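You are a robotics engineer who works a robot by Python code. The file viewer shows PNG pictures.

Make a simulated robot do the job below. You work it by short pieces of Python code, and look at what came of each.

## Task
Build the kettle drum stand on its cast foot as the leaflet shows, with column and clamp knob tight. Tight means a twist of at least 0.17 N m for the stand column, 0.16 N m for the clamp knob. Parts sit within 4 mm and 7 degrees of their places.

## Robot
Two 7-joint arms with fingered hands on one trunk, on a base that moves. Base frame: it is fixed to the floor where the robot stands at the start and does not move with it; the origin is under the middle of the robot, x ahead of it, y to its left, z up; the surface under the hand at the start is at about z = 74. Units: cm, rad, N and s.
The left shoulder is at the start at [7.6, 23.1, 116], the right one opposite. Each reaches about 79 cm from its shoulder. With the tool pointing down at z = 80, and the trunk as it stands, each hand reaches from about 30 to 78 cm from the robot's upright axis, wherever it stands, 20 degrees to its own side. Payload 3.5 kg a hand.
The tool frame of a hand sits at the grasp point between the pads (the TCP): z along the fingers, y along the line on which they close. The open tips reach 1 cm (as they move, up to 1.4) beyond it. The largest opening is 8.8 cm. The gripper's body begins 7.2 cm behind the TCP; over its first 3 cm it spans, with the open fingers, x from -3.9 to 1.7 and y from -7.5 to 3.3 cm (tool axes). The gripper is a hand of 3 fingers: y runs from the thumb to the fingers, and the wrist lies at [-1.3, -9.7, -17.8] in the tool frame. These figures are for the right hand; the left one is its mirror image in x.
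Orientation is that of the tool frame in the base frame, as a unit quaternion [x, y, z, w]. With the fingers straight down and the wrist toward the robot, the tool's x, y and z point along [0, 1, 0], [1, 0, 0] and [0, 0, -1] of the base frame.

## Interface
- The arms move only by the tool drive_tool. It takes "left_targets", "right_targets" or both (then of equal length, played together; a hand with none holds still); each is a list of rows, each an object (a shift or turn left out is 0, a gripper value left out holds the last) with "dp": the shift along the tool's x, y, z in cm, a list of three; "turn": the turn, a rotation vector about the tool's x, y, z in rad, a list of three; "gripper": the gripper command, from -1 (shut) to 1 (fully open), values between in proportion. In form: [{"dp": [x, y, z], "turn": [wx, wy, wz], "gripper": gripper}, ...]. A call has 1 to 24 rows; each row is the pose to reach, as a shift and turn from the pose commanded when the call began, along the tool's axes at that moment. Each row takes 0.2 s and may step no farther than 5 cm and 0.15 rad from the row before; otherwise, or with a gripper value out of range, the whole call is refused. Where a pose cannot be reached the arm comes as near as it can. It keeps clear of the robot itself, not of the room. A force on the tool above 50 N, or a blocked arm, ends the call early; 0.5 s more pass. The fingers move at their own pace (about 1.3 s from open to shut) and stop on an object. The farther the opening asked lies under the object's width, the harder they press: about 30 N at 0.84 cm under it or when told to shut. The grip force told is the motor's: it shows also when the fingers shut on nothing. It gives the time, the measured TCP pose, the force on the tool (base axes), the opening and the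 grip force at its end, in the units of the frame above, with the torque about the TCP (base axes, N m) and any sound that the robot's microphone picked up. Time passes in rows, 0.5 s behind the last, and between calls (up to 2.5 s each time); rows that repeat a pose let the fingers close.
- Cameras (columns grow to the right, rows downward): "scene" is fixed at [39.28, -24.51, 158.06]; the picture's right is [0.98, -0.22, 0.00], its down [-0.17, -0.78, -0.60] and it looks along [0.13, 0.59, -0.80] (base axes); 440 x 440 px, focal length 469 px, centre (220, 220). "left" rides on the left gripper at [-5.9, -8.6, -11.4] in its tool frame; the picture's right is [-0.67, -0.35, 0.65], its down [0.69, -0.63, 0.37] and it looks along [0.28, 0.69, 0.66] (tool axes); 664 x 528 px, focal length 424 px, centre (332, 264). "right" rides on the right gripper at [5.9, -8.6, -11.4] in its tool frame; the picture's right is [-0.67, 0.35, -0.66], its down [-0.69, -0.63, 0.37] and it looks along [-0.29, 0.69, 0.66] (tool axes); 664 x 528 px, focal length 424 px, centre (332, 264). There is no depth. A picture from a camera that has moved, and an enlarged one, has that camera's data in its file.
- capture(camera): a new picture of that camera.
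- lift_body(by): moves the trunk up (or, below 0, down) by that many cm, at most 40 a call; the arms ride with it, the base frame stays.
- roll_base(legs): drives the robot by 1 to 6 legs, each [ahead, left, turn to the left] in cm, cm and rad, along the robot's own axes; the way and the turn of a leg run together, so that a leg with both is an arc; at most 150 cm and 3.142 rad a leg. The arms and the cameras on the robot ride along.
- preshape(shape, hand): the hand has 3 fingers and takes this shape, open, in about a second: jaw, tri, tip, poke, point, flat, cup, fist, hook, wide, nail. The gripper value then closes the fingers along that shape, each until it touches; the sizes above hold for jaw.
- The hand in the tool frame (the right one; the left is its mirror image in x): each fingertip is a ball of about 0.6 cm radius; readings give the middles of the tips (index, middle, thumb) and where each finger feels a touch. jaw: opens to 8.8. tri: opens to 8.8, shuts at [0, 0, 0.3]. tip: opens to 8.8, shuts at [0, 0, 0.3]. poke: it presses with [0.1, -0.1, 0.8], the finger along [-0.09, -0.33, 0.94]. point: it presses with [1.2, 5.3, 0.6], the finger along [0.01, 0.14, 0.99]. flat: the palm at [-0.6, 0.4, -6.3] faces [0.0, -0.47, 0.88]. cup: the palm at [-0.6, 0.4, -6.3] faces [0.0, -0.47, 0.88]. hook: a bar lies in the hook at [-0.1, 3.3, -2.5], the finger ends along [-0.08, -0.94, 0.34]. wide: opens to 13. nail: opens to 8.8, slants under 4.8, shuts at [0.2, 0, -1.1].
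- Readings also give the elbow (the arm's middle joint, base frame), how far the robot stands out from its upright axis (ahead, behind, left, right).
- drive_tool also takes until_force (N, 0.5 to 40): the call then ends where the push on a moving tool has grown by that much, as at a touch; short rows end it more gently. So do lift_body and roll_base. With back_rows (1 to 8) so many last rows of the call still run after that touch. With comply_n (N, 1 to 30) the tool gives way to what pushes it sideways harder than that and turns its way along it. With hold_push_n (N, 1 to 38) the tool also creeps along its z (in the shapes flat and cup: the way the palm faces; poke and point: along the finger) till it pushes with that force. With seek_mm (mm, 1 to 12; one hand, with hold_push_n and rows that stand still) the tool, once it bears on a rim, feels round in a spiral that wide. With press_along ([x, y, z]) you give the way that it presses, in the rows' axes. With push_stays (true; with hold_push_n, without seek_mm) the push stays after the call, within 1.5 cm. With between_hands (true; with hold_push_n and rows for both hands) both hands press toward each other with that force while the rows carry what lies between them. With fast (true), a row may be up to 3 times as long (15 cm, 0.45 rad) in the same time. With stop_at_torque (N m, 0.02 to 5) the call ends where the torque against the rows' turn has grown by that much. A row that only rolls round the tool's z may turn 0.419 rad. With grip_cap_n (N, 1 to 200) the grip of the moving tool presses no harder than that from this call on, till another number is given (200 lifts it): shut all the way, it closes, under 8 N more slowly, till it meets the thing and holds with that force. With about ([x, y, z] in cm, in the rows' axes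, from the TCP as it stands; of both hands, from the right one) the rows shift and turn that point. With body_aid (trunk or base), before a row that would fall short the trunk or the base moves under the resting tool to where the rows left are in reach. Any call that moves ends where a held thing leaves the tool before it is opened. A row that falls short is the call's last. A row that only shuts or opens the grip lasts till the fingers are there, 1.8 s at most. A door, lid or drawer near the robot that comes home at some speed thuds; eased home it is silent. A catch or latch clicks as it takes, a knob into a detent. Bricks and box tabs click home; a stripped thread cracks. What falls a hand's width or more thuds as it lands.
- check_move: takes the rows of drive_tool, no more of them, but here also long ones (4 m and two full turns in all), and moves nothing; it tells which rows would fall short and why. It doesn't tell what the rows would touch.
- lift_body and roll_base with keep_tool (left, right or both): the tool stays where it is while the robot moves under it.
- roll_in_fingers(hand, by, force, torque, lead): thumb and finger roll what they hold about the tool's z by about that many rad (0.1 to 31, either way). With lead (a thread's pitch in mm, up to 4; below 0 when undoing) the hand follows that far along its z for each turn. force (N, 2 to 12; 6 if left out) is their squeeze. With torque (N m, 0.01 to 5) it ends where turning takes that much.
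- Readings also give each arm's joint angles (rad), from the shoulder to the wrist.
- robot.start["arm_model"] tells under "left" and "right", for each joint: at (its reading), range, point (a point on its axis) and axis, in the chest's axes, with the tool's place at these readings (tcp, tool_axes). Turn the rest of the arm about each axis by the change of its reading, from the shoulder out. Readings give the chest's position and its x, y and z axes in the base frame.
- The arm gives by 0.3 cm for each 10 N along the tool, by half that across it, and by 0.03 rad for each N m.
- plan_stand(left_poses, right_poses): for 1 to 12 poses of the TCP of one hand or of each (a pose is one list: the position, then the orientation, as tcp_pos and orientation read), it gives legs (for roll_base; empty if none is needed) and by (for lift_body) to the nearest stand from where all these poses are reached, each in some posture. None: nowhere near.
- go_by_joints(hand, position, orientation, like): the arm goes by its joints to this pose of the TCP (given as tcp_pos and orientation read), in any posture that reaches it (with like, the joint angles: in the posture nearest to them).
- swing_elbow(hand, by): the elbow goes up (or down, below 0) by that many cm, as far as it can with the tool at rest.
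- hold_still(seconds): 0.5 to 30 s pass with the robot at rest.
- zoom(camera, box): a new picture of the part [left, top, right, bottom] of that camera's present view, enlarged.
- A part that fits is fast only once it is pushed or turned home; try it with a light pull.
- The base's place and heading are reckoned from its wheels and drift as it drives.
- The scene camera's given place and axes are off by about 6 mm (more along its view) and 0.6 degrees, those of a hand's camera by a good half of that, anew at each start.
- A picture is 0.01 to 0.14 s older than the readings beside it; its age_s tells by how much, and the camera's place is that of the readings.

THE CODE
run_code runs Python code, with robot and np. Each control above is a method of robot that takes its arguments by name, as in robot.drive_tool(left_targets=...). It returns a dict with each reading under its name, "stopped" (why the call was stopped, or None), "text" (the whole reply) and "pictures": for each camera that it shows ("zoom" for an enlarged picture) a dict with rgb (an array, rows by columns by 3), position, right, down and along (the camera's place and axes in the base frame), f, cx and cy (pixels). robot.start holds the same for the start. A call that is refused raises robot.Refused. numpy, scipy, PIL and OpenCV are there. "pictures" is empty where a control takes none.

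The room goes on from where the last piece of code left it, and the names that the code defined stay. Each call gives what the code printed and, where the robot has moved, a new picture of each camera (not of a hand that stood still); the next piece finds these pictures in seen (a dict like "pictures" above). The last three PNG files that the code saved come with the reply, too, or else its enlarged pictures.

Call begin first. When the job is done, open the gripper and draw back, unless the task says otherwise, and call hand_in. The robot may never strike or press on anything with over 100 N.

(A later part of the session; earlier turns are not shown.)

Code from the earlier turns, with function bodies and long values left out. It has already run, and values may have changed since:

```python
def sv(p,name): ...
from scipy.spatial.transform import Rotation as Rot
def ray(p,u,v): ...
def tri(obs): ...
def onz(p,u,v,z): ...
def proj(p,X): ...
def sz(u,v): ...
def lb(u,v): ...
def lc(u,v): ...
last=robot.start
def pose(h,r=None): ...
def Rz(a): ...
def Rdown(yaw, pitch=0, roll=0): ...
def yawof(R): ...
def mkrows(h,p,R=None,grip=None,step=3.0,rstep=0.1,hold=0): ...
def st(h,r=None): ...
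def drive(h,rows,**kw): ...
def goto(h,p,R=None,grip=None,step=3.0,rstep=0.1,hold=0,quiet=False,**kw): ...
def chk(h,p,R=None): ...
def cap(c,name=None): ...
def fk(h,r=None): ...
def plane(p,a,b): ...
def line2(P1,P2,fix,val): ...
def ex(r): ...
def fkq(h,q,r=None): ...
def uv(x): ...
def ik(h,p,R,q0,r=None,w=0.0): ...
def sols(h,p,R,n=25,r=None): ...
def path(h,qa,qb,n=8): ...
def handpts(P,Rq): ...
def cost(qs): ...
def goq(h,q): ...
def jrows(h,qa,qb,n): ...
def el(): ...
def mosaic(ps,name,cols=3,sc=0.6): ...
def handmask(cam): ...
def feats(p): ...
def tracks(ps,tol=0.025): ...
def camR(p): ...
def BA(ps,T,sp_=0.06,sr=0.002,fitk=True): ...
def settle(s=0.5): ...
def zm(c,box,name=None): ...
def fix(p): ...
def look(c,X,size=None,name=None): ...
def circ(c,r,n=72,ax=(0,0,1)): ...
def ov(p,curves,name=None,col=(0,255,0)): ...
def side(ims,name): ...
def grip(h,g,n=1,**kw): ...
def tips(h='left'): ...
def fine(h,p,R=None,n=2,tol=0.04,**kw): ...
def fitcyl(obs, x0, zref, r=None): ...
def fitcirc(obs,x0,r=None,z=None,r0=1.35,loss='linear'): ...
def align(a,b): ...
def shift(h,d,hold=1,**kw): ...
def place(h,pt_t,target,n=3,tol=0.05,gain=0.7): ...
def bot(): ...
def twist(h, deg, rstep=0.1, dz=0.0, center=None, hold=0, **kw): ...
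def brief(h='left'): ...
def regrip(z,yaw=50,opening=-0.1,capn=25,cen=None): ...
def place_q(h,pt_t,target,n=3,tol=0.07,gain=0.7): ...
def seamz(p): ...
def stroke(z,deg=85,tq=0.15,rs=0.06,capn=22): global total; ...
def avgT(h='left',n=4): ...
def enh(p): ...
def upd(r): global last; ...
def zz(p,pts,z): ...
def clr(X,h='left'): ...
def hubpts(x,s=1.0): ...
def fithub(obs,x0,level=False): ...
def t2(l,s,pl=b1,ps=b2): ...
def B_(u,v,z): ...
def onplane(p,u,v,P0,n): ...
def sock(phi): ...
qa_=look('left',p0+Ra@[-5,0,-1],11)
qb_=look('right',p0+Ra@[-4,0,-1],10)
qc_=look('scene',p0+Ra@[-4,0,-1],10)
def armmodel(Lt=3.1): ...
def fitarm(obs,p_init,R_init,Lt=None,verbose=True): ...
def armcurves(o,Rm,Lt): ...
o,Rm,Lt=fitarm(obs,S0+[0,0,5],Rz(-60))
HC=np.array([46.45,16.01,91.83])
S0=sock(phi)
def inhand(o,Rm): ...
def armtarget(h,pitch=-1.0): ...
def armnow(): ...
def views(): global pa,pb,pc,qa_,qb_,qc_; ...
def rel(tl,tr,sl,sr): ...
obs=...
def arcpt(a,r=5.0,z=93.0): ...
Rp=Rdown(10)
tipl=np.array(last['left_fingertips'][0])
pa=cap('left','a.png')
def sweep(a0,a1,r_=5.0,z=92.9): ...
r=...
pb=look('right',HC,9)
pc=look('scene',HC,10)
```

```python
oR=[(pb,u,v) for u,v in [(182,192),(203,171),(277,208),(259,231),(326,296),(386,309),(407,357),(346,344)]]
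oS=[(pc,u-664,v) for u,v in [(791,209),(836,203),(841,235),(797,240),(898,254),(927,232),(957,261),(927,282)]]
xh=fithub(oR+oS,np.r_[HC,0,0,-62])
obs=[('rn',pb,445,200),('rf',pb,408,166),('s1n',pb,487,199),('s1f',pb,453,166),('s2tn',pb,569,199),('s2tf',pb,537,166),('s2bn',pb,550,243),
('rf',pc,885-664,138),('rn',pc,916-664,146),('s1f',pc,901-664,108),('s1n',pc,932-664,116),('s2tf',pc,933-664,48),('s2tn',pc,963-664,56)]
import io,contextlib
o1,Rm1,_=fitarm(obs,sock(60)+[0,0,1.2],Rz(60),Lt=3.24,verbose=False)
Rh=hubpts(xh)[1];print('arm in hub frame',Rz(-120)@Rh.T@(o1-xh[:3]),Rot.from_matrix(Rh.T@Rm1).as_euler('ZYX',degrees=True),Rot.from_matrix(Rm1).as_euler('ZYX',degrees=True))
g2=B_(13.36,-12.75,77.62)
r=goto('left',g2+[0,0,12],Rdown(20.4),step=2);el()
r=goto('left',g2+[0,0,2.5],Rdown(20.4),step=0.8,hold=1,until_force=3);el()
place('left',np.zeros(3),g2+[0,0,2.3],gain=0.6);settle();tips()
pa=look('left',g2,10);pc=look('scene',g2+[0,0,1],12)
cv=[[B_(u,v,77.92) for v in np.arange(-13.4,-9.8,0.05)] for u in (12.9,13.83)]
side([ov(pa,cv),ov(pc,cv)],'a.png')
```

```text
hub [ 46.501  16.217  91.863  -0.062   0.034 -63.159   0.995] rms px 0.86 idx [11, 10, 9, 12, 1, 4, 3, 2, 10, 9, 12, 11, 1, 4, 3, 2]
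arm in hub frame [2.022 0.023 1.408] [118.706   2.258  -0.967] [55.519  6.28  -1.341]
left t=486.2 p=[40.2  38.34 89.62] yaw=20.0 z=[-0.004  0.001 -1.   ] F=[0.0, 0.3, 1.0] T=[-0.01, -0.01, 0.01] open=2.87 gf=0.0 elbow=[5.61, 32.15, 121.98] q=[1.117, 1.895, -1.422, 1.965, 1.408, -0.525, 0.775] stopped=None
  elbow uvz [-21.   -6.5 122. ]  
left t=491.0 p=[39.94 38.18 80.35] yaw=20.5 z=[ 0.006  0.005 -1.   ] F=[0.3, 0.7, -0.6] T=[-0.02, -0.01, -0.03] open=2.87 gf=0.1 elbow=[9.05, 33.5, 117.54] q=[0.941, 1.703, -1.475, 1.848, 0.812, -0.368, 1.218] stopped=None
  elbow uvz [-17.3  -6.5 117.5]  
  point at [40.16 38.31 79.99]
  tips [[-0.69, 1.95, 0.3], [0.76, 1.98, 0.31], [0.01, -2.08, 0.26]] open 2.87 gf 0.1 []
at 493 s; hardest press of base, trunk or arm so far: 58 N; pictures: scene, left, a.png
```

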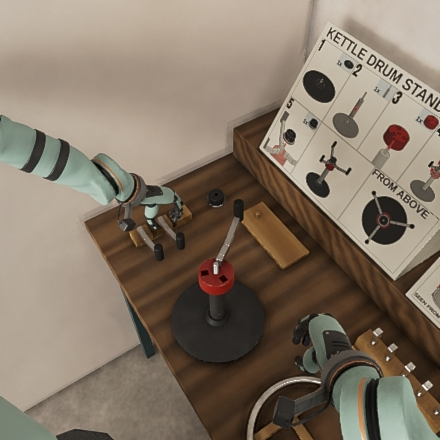

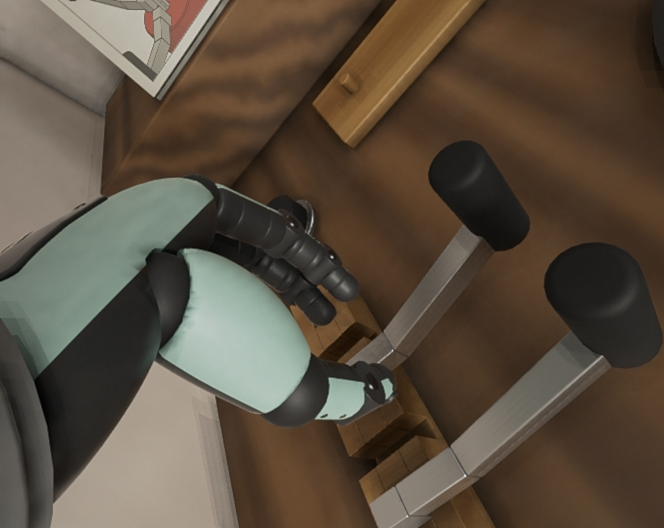

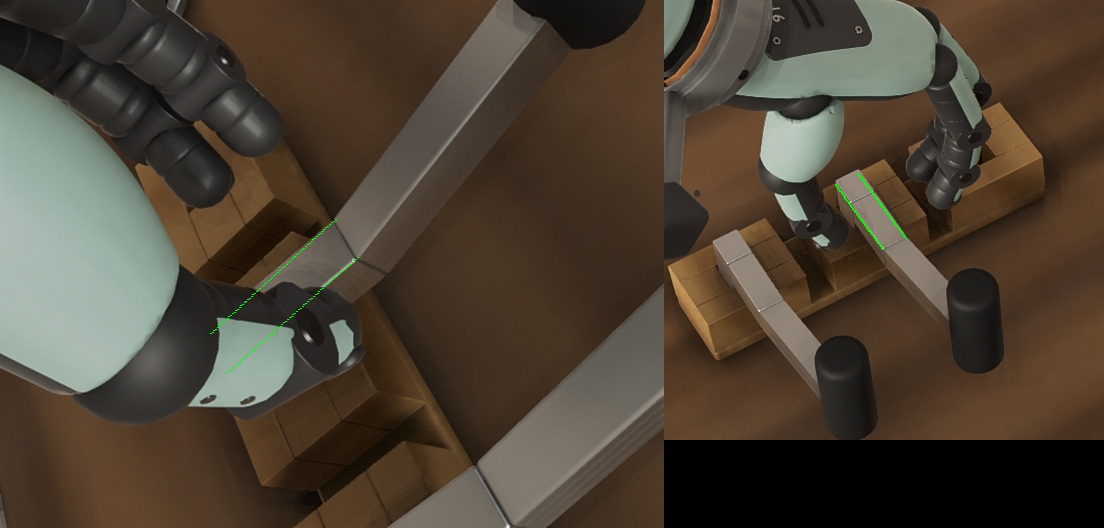

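```python
def pickarm(g):
    r=shift('left',g-pose('left')[0],step=0.3,until_force=3);brief()
    place('left',np.zeros(3),g,gain=0.6,tol=0.1)
    grip('left',-1,grip_cap_n=5);brief();tips()
    grip('left',-1,2,grip_cap_n=9);brief();tips()
    r=shift('left',[0,0,3.0],step=0.25,hold=1,until_force=6);brief();tips()
    return r
r=pickarm(g2)
p0,Ra=pose('left')
pa=look('left',p0+Ra@[-3,0,0],14);pc=look('scene',p0+Ra@[-2,0,0],16)
side([pa,pc],'a.png')
```

```text
p=[39.95 38.14 77.51] yaw=20.5 F=[-0.5, 0.7, -0.2] T=[-0.02, 0.03, 0.01] op=2.87 gf=0.0    []
  point at [39.92 38.37 77.6 ]
  p=[39.95 38.39 77.63] yaw=20.5 F=[0.89, 0.3, 0.29] T=[-0.02, -0.02, 0.0] op=0.67 gf=4.7    []
  tips [[-0.81, 0.8, 0.45], [0.66, 0.87, 0.26], [0.02, -1.13, 0.24]] open 0.67 gf 4.7 [('left_touch', [[-0.74, 0.39, 0.36], [0.82, 0.51, 0.33], [0.0, -0.6, 0.14]])]
  p=[39.93 38.37 77.64] yaw=20.5 F=[1.98, 1.34, -0.32] T=[0.02, -0.04, 0.02] op=0.59 gf=9.3    []
  tips [[-0.71, 0.79, 0.33], [0.8, 0.88, 0.39], [-0.03, -1.01, 0.18]] open 0.59 gf 9.3 [('left_touch', [[-0.65, 0.36, 0.4], [0.86, 0.52, 0.4], [-0.09, -0.54, 0.22]])]
  p=[39.89 38.32 78.12] yaw=20.5 F=[1.2, 1.7, -1.4] T=[0.0, -0.02, -0.01] op=0.55 gf=8.9 stopped in row 4 (left hand): the force on the tool changed by as much as was asked; the commanded pose now lies on the row's line, as far along as the tool got   []
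  tips [[-0.82, 0.71, 0.31], [0.8, 0.88, 0.39], [-0.03, -1.01, 0.18]] open 0.55 gf 8.9 [('left_touch', [[-0.85, 0.38, 0.42], [0.71, 0.47, 0.44], [-0.01, -0.55, 0.23]])]
at 499 s; hardest press of base, trunk or arm so far: 58 N; pictures: scene, left, a.png
```

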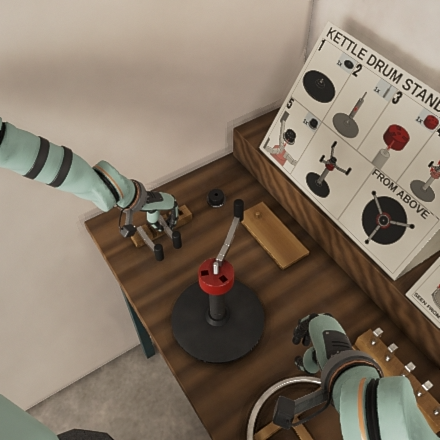

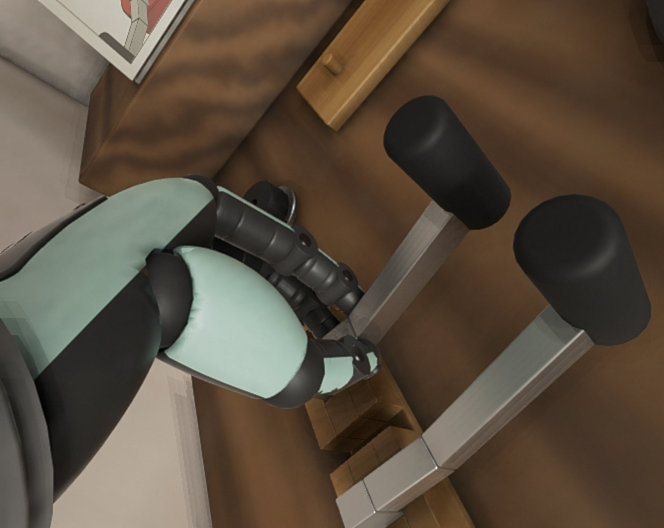

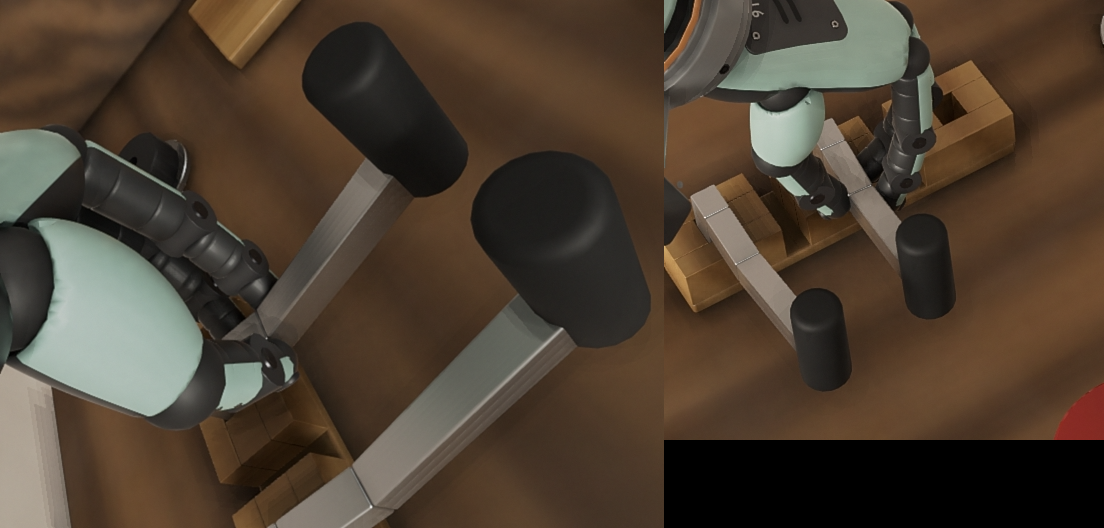

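```python
shift('left',[0.09,0.08,0],hold=2);brief()
r=shift('left',[0,0,2.4],step=0.2,hold=1,until_force=7);brief();tips()
p0,Ra=pose('left')
pa=look('left',p0+Ra@[-3,0,0],14);pc=look('scene',p0+Ra@[-2,0,0],16)
side([pa,pc],'a.png')
```

```text
p=[39.94 38.35 78.13] yaw=20.4 F=[0.96, 1.11, -1.11] T=[0.04, -0.03, 0.01] op=0.45 gf=8.9    []
  p=[40.01 38.42 80.53] yaw=20.4 F=[-0.5, -0.1, -0.2] T=[0.01, 0.04, 0.0] op=0.47 gf=8.9    []
  tips [[-0.64, 0.78, 0.43], [0.67, 0.8, 0.26], [-0.12, -0.98, 0.22]] open 0.47 gf 8.9 [('left_touch', [[-0.69, 0.42, 0.42], [0.68, 0.36, 0.26], [-0.11, -0.7, 0.13]])]
at 503 s; hardest press of base, trunk or arm so far: 58 N; pictures: scene, left, a.png
```

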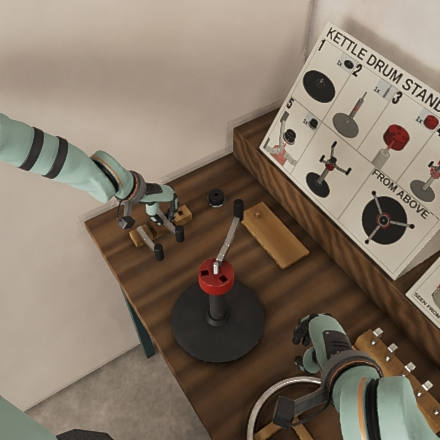

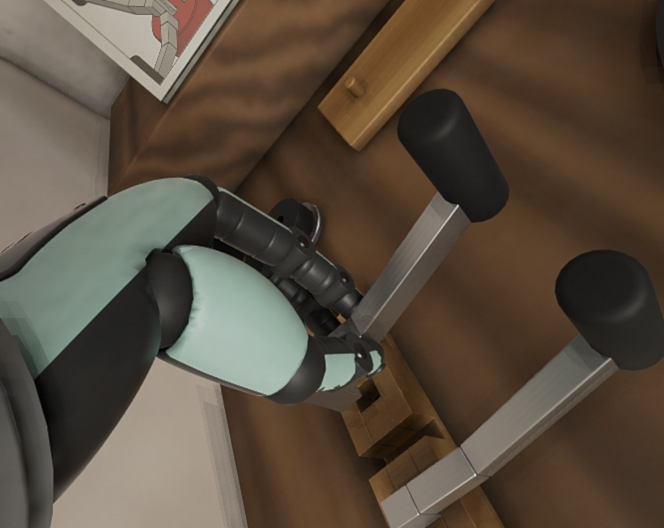

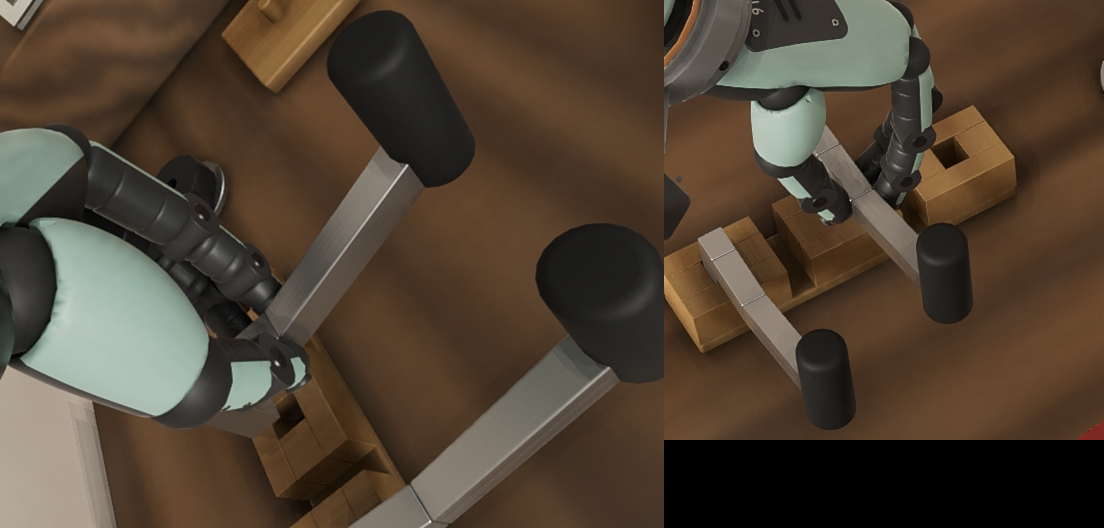

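```python
HC=xh[:3].copy();Rh=hubpts(xh)[1];phi=xh[5];S0=HC+Rh@[1.88,0,0];print(S0)
o_t=np.array([2.35,-0.1,-0.3]);Rm_t=np.array([[-1,0,0],[0,1,0],[0,0,-1.]])
def armtarget(h,pitch=0.0,dr=0.0):
    Rw=Rh@Rot.from_euler('y',pitch,degrees=True).as_matrix()
    Rt=Rw@Rm_t.T;ow=S0+Rh@[dr,0,h]-Rw@np.array([0,0,-Lt]);return ow-Rt@o_t,Rt
r=goto('left',[41,37,102],Rdown(22),step=2.5,quiet=True)
pt,Rt=armtarget(2.0,dr=0.3);Rt=Rdown(phi+90)
r=goto('left',[pt[0],pt[1],102],Rt,step=2.5,quiet=True)
r=goto('left',pt,Rt,step=1.2,hold=1,until_force=4);el();tips()
def views(overlay=True):
    global pa,pb,pc,qa_,qb_,qc_
    p0,Ra=pose('left');o,Rm=armnow()
    pa=look('left',S0+[0,0,2],7.5);pb=look('right',S0+[0,0,2.3],8);pc=look('scene',S0+[0,0,2.5],10)
    c=o+Rm@[6,0,1]
    qa_=look('left',c,11);qb_=look('right',c,10);qc_=look('scene',c,10)
    cv=armcurves(o,Rm,Lt)[:-2] if overlay else []
    side([ov(pa,cv),ov(pb,cv),ov(pc,cv)],'a.png');side([ov(qa_,cv),ov(qb_,cv),ov(qc_,cv)],'b.png')
    print('model tenon bottom',o+Rm@[0,0,-Lt],'socket',S0,Rot.from_matrix(Rm).as_euler('ZYX',degrees=True))
views(False)
```

```text
[47.351 14.541 91.937]
left t=510.1 p=[48.81 12.66 97.1 ] yaw=27.1 z=[-0.002 -0.003 -1.   ] F=[-0.4, -0.4, -0.2] T=[0.01, -0.01, 0.03] open=0.52 gf=9.3 elbow=[22.31, 31.86, 119.4] q=[1.485, 1.33, -1.29, 2.381, 1.471, -1.686, 2.114] stopped=None
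  elbow uvz [ -5.4 -12.6 119.4]  
  tips [[-0.83, 0.75, 0.47], [0.67, 0.8, 0.26], [-0.1, -0.97, 0.23]] open 0.52 gf 9.3 [('left_touch', [[-0.69, 0.36, 0.4], [0.64, 0.43, 0.33], [-0.05, -0.58, 0.15]])]
model tenon bottom [47.645 14.697 94.153] socket [47.351 14.541 91.937] [-62.93   -0.12   -0.195]
at 510 s; hardest press of base, trunk or arm so far: 58 N; pictures: scene, left, a.png, b.png
```

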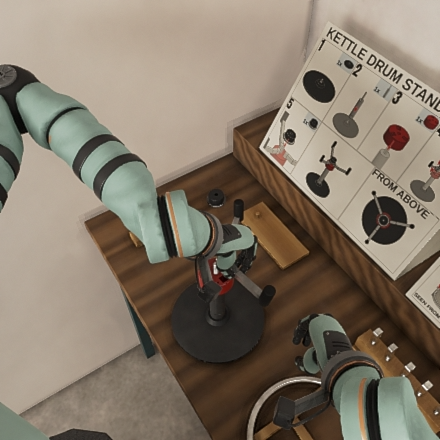

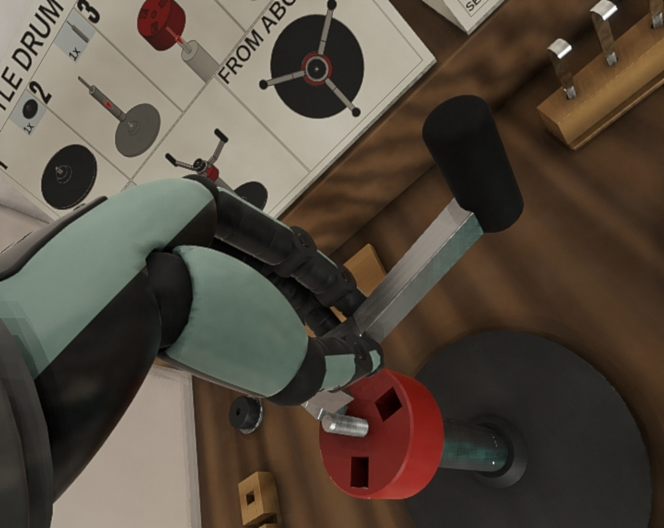

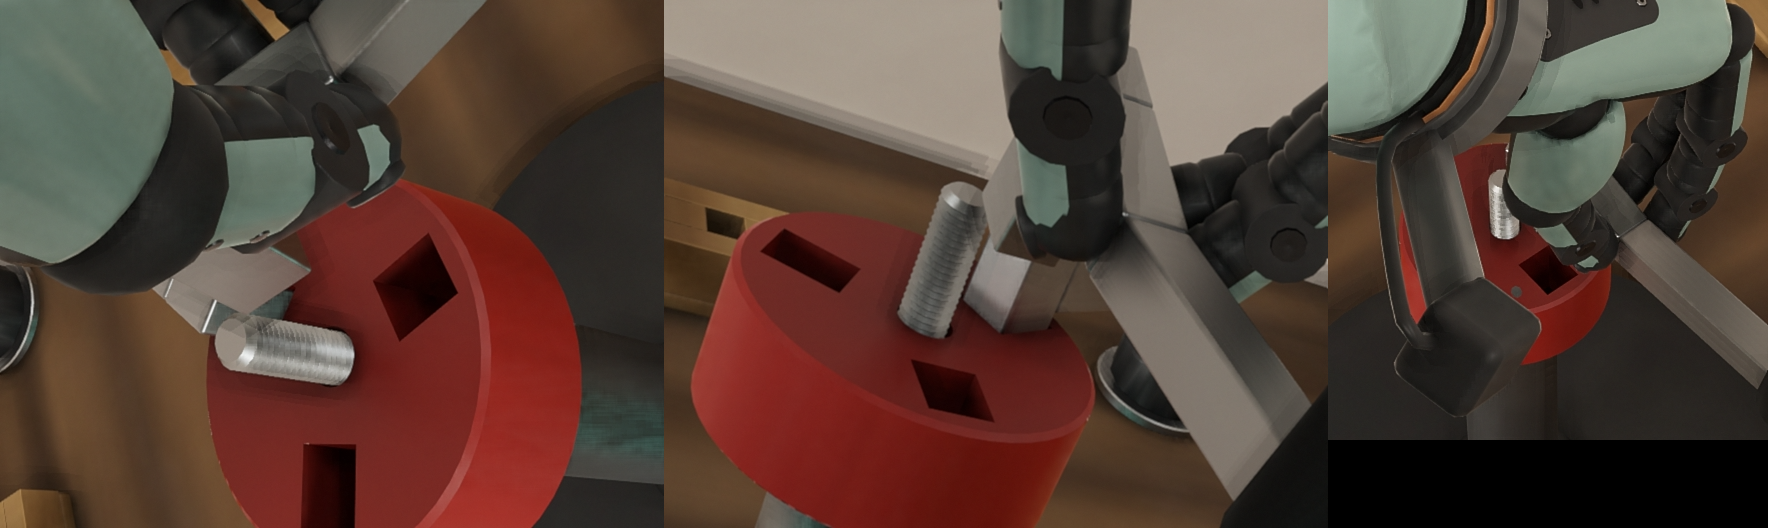

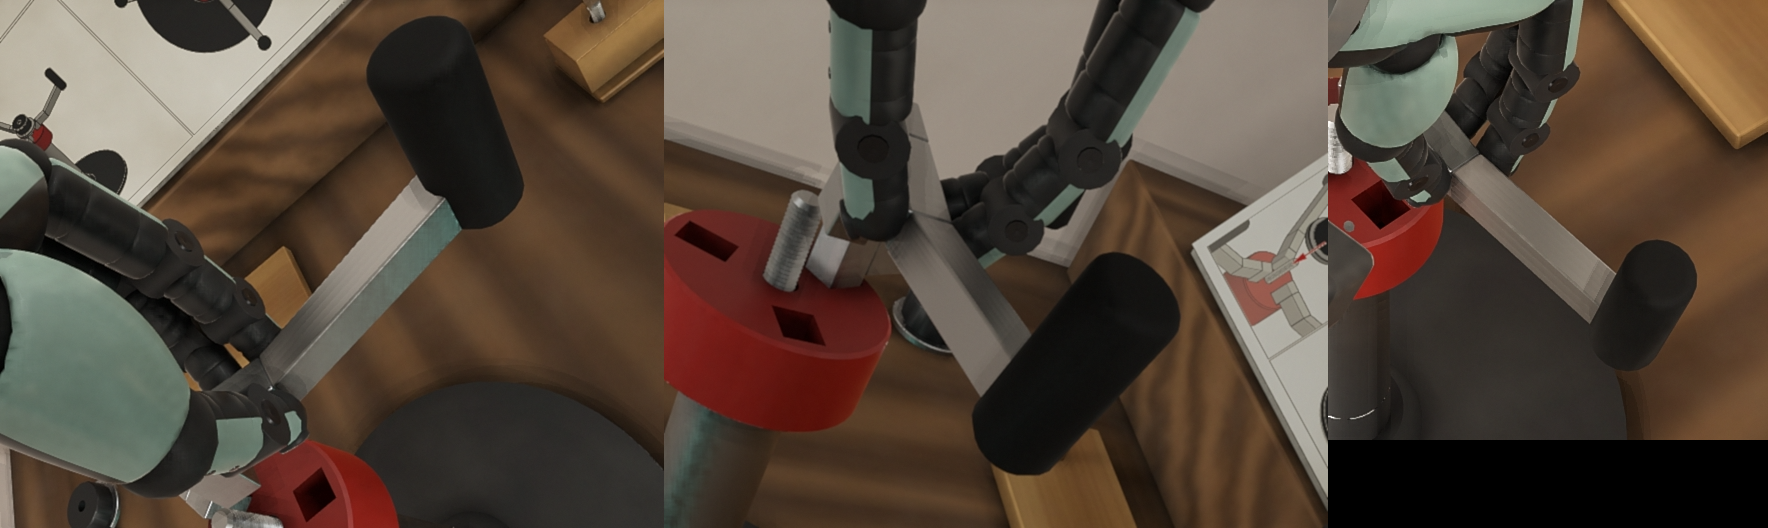

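```python
obs=[('tbon',pa,310,270),('tbin',pa,250,314),('s2tn',pa,330,78),('s2tf',pa,307,23),
('tbin',pb,982-664,190),('tbon',pb,997-664,249),('tbof',pb,1055-664,263),('s2tn',pb,1126-664,214),('s2tf',pb,1185-664,230),('s2bn',pb,1093-664,275),('s1f',pb,1151-664,105),('rf',pb,1137-664,48),
('s2tn',pc,1618-1328,237),('s2tf',pc,1645-1328,221),
('etn',qa_,444,198),('ebn',qa_,461,228),('etf',qa_,417,176),('etn',qb_,1014-664,357),('ebn',qb_,981-664,395),('etn',qc_,1600-1328,299),('ebn',qc_,1590-1328,324)]
o,Rm,_=fitarm(obs,S0+[0,0,5],Rz(-63),Lt=3.24)
o_t,Rm_t=inhand(o,Rm)
pt,Rt=armtarget(0.6);print(pt,Rt[:,2])
r=goto('left',pt,Rt,step=0.5,rstep=0.06,hold=2);el()
views()
```

```text
origin [47.799 14.808 97.773] Lt 3.1 yaw,pitch(sag+),roll [-64.887   9.577  -2.925]
{'tbonl': (np.int64(-1), np.int64(-3)), 'tbinl': (np.int64(-4), np.int64(-5)), 's2tnl': (np.int64(2), np.int64(-3)), 's2tfl': (np.int64(-1), np.int64(-4)), 'tbinr': (np.int64(0), np.int64(1)), 'tbonr': (np.int64(-2), np.int64(-3)), 'tbofr': (np.int64(-2), np.int64(0)), 's2tnr': (np.int64(-3), np.int64(0)), 's2tfr': (np.int64(0), np.int64(2)), 's2bnr': (np.int64(-5), np.int64(-2)), 's1fr': (np.int64(-2), np.int64(1)), 'rfr': (np.int64(-4), np.int64(1)), 's2tns': (np.int64(2), np.int64(0)), 's2tfs': (np.int64(4), np.int64(-2)), 'etnl': (np.int64(-5), np.int64(0)), 'ebnl': (np.int64(0), np.int64(1)), 'etfl': (np.int64(-3), np.int64(-3)), 'etnr': (np.int64(-2), np.int64(-2)), 'ebnr': (np.int64(-1), np.int64(3)), 'etns': (np.int64(0), np.int64(3)), 'ebns': (np.int64(1), np.int64(0))}
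[48.599 12.583 95.599] [ 0.084 -0.19  -0.978]
left t=511.4 p=[48.51 12.53 95.56] yaw=28.6 z=[ 0.088 -0.191 -0.978] F=[0.0, 0.7, -0.4] T=[0.01, 0.0, -0.03] open=0.66 gf=9.1 elbow=[18.14, 33.13, 118.03] q=[1.325, 1.433, -1.225, 2.407, 1.286, -1.396, 2.086] stopped=None
  elbow uvz [ -8.9 -10.  118. ]  
model tenon bottom [47.303 14.526 92.49 ] socket [47.351 14.541 91.937] [-63.286  -2.427  -3.152]
at 511 s; hardest press of base, trunk or arm so far: 58 N; pictures: scene, left, a.png, b.png
```

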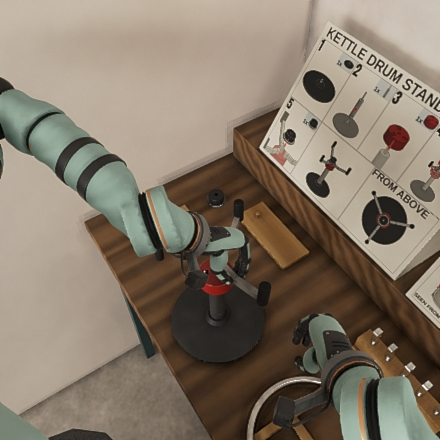

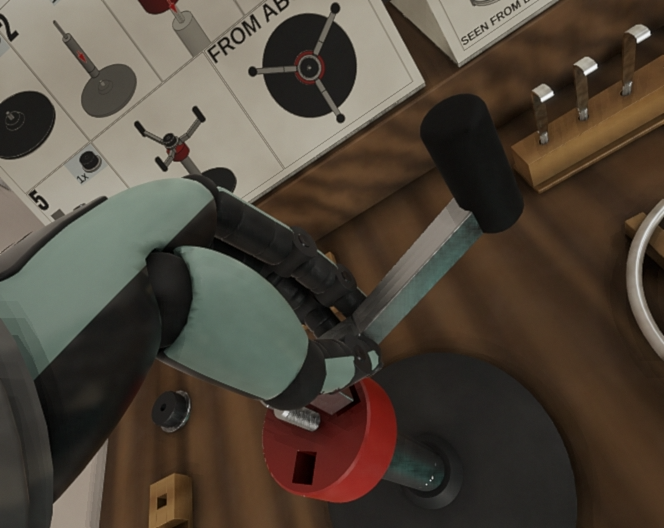

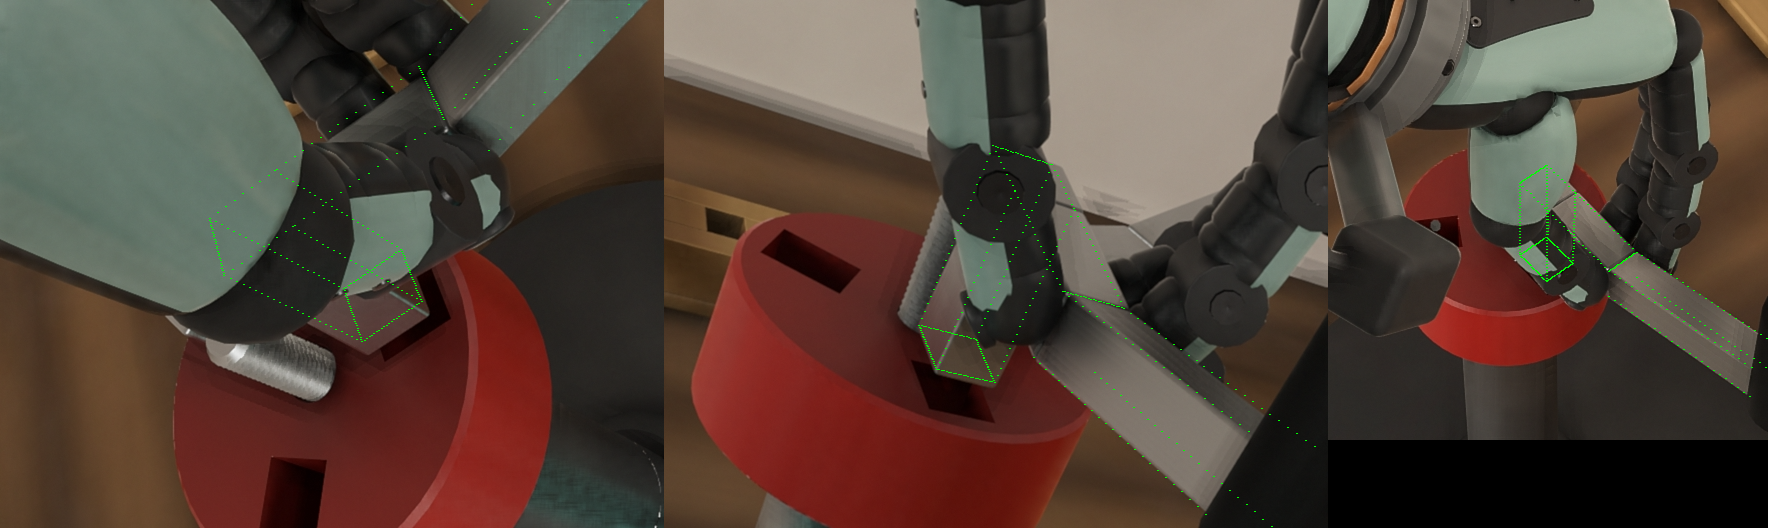

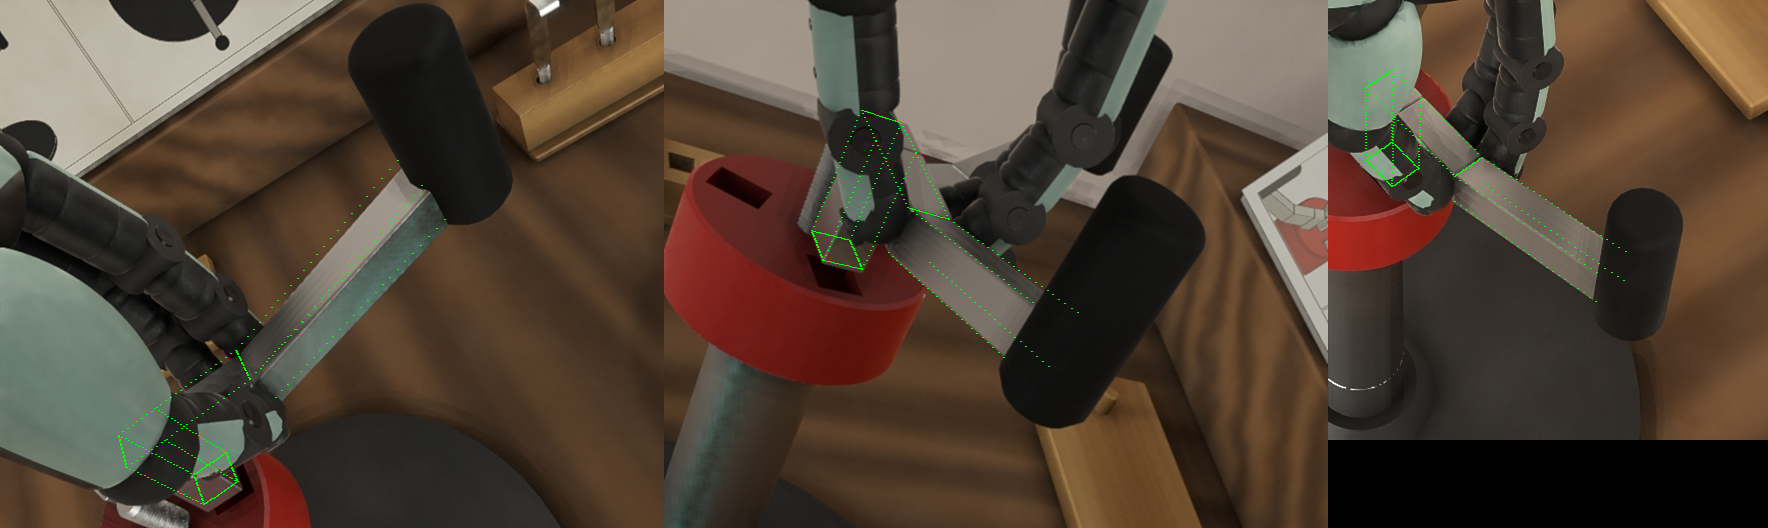

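```python
d=rel([(367,356),(430,316)],[(916,326),(936,375)],[(384,363),(451,319)],[(912,360),(927,406)])
pw=pose('left')[0]
n=Rh[:,2];dw=Rz(phi)@d;hh=dw@n
mv=-(dw-n*hh)*0.85-n*(hh-0.25);print(mv)
shift('left',mv,step=0.3,hold=1);brief();print(pose('left')[0]-pw)
pa=look('left',S0+[0,0,1.5],7);pb=look('right',S0+[0,0,1.8],7);side([pa,pb],'a.png')
```

```text
tenon-socket (radial, tangential, up) [-0.022 -0.131  0.612] yaw t/s -61.6 -67.1
[ 0.113  0.043 -0.361]
  p=[48.53 12.71 95.06] yaw=28.6 F=[0.2, -0.1, -1.0] T=[0.01, -0.01, 0.01] op=0.66 gf=8.5    []
[ 0.02  0.18 -0.5 ]
at 512 s; hardest press of base, trunk or arm so far: 58 N; pictures: scene, left, a.png
```

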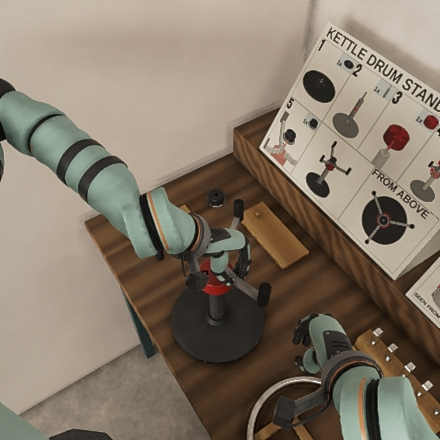

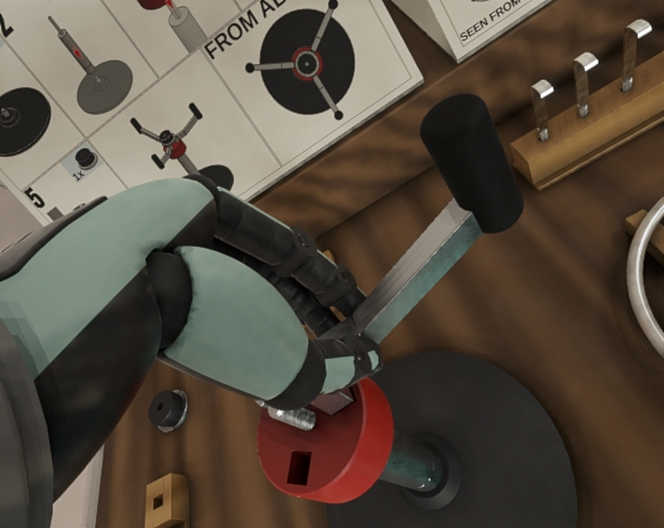

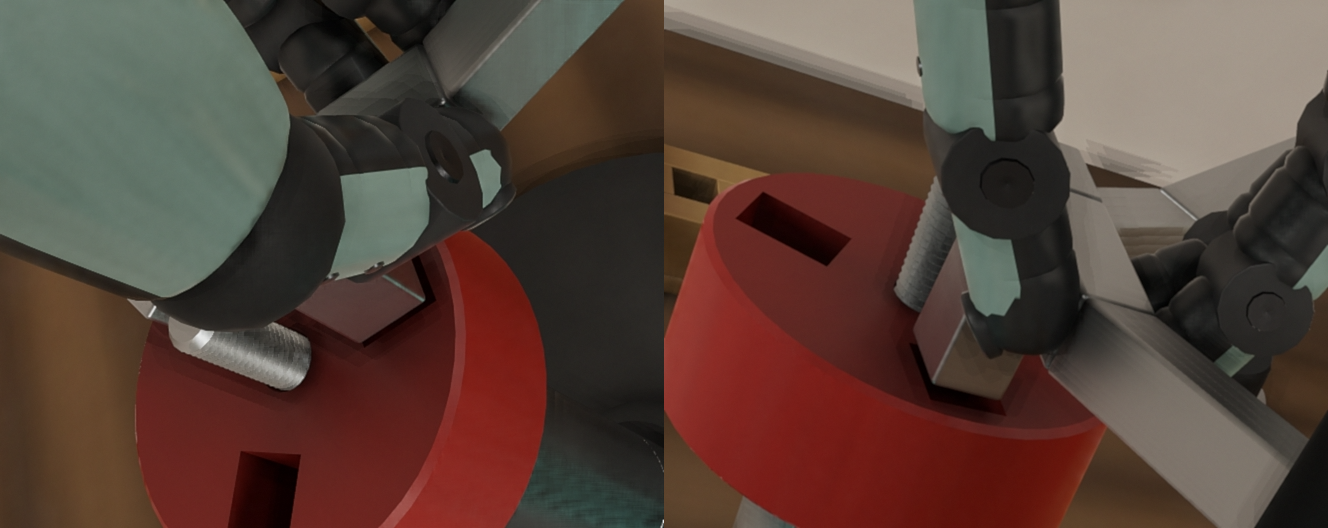

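```python
d=rel([(360,343),(426,301)],[(912,334),(933,386)],[(364,346),(436,300)],[(909,345),(929,399)])
z0=pose('left')[0][2]
r=shift('left',-n*1.2+Rz(phi)@[-d[0]*0.5,-d[1]*0.5,0],step=0.15,hold=0,until_force=3);brief();print('down',z0-pose('left')[0][2])
pa=look('left',S0+[0,0,1.5],7);pb=look('right',S0+[0,0,1.8],7);side([pa,pb],'a.png')
```

```text
tenon-socket (radial, tangential, up) [-0.019 -0.074  0.189] yaw t/s -63.8 -66.0
  p=[48.61 12.54 93.95] yaw=28.6 F=[0.7, -0.3, -0.4] T=[-0.02, -0.02, 0.03] op=0.66 gf=9.0    []
down 1.1099999999999994
at 514 s; hardest press of base, trunk or arm so far: 58 N; pictures: scene, left, a.png
```

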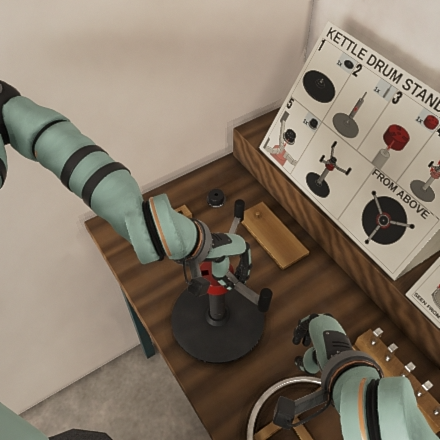

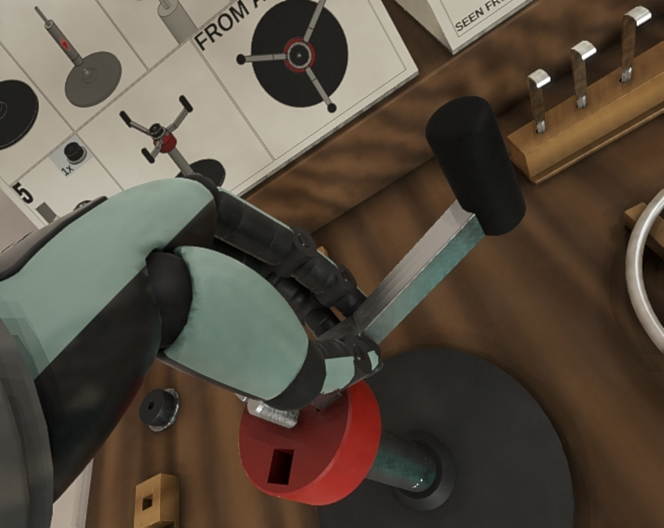

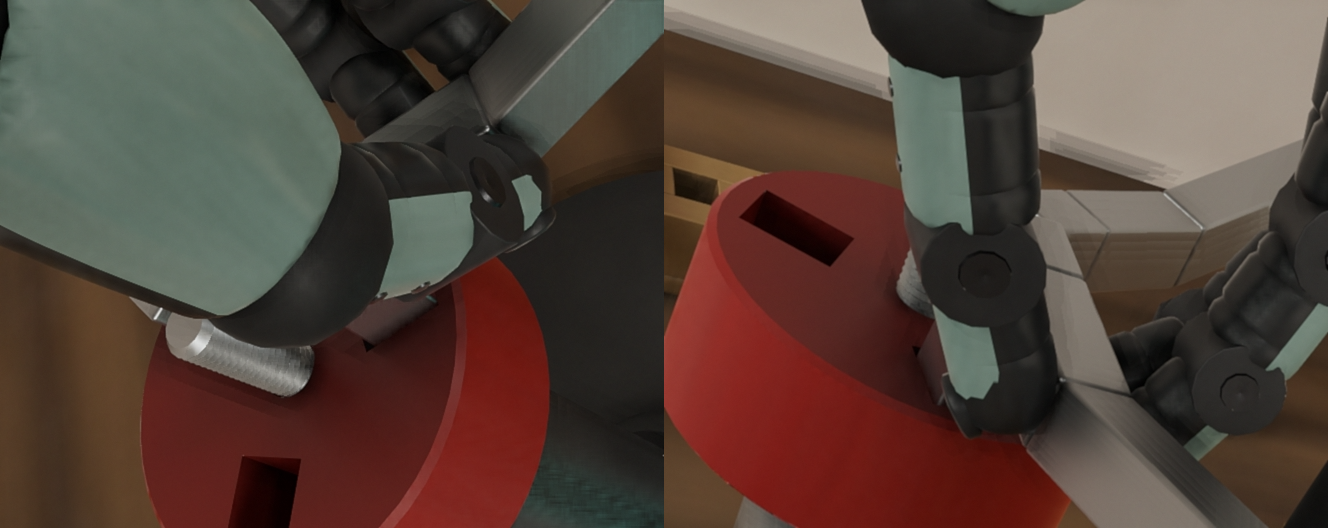

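```python
r=shift('left',-n*1.5,step=0.1,hold=0,until_force=3.5);brief();dn=z0-pose('left')[0][2];print('down',dn)
if dn>1.8:
    grip('left',-0.4);brief()
    r=shift('left',[0,0,9.5],step=0.8,until_force=4);brief()
    r=goto('left',[43,22,104],Rdown(20),step=2);el();settle()
pb=look('right',HC+[1.5,-1,1.5],11);pc=look('scene',HC+[1.5,-0.5,2],14);side([pb,pc],'a.png')
```

```text
p=[48.65 12.35 92.35] yaw=28.6 F=[0.9, -1.2, 2.5] T=[0.06, 0.01, 0.01] op=0.57 gf=9.2    []
down 2.710000000000008
  p=[48.65 12.43 92.49] yaw=28.6 F=[0.23, -0.59, 0.72] T=[-0.05, -0.01, 0.02] op=2.55 gf=0.1    []
  p=[ 48.39  12.53 101.83] yaw=28.6 F=[0.0, -0.9, -0.6] T=[-0.01, 0.02, -0.01] op=2.55 gf=0.0    []
left t=525.0 p=[ 42.98  21.8  104.13] yaw=20.0 z=[ 0.    -0.003 -1.   ] F=[0.0, -0.6, -0.4] T=[0.01, -0.01, 0.01] open=2.55 gf=0.0 elbow=[7.56, 31.89, 124.27] q=[1.403, 1.847, -1.089, 2.391, 1.679, -1.285, 1.421] stopped=None
  elbow uvz [-19.3  -7.5 124.3]
at 525 s; hardest press of base, trunk or arm so far: 58 N; pictures: scene, left, a.png
```

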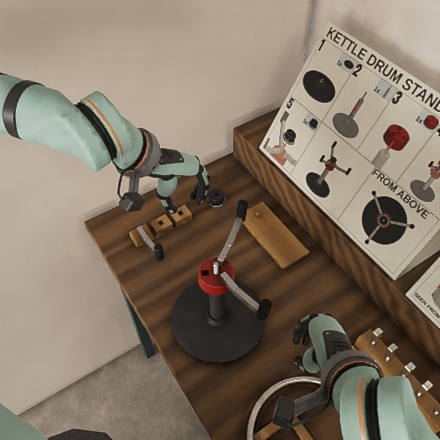

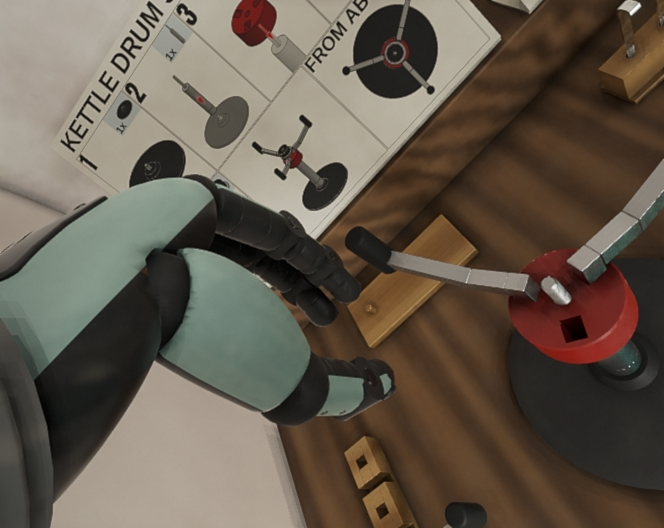

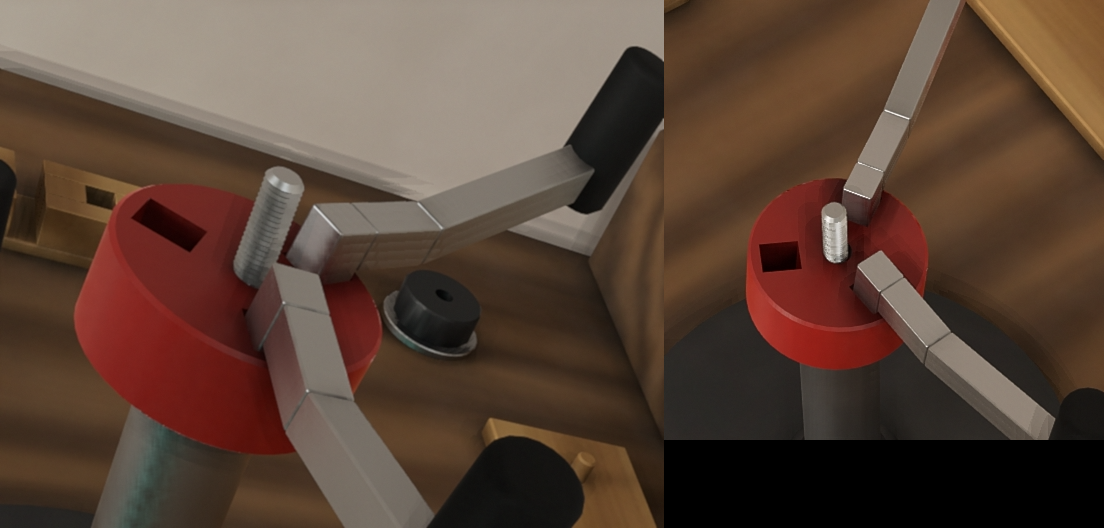

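```python
obsA=[('rn',pb,338,237),('rf',pb,316,206),('s1n',pb,377,234),('s1f',pb,354,203),('s2tn',pb,443,231),('s2tf',pb,419,202),('s2bn',pb,428,262),('etn',pb,593,171),('ebn',pb,571,204),
('rf',pc,844-664,189),('rn',pc,869-664,197),('s1f',pc,858-664,163),('s1n',pc,882-664,171),('s2tf',pc,885-664,111),('s2tn',pc,909-664,119)]
obsB=[('rn',pb,275,265),('rf',pb,319,276),('s1n',pb,284,304),('s1f',pb,329,315),('s2tn',pb,309,391),('s2tf',pb,354,401),('s2bn',pb,287,430),
('rn',pc,858-664,263),('rf',pc,882-664,251),('s1n',pc,880-664,291),('s1f',pc,903-664,277),('s2tn',pc,928-664,347),('s2tf',pc,951-664,333)]
for ob,a in ((obsA,53),(obsB,-67)):
    o1,Rm1,_=fitarm(ob,HC+Rz(a)@[1.9,0,1.2],Rz(a),Lt=3.24,verbose=False);print(o1,Rot.from_matrix(Rm1).as_euler('ZYX',degrees=True),'bar top at r=5',o1+Rm1@[3.1,0,0])
HC=np.array([46.47,16.17,91.8])
upd(robot.preshape(shape='poke',hand='left'))
r=sweep(-97,45,z=92.45)
if not r['stopped']:
    upd(robot.preshape(shape='tri',hand='left'));grip('left',-0.35)
    r=goto('left',[44,30,104],Rdown(20),step=2);el();settle()
pb=look('right',HC,9);pc=look('scene',HC,10);side([pb,pc],'a.png')
```

```text
[47.897 17.977 92.904] [55.371  4.563  4.307] bar top at r=5 [49.653 20.519 92.657]
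[47.65  14.49  92.936] [-65.733   3.379  -3.293] bar top at r=5 [48.922 11.669 92.753]
  p=[45.84 11.57 92.73] yaw=10.1 F=[0.1, 0.2, 0.3] T=[0.02, -0.03, -0.05] op=0.01 gf=0.0    []
  p=[50.81 14.36 92.58] yaw=10.1 F=[-0.3, -0.5, -0.3] T=[-0.01, 0.04, -0.04] op=0.01 gf=0.1    []
  p=[50.01 19.98 92.87] yaw=10.1 F=[-0.1, 0.2, 0.4] T=[-0.01, 0.02, 0.02] op=0.01 gf=0.1    []
  p=[ 50.78  19.07 102.2 ] yaw=9.7 F=[0.0, 0.3, -0.4] T=[0.01, -0.05, -0.01] op=0.01 gf=0.0    []
left t=549.7 p=[ 43.58  30.18 104.03] yaw=19.8 z=[ 0.002 -0.004 -1.   ] F=[-1.0, 0.8, 0.0] T=[0.0, 0.02, -0.01] open=2.97 gf=0.0 elbow=[5.48, 31.35, 124.64] q=[1.286, 1.908, -1.107, 2.145, 1.726, -1.068, 1.023] stopped=None
  elbow uvz [-21.4  -7.2 124.6]
at 550 s; hardest press of base, trunk or arm so far: 58 N; pictures: scene, left, a.png
```

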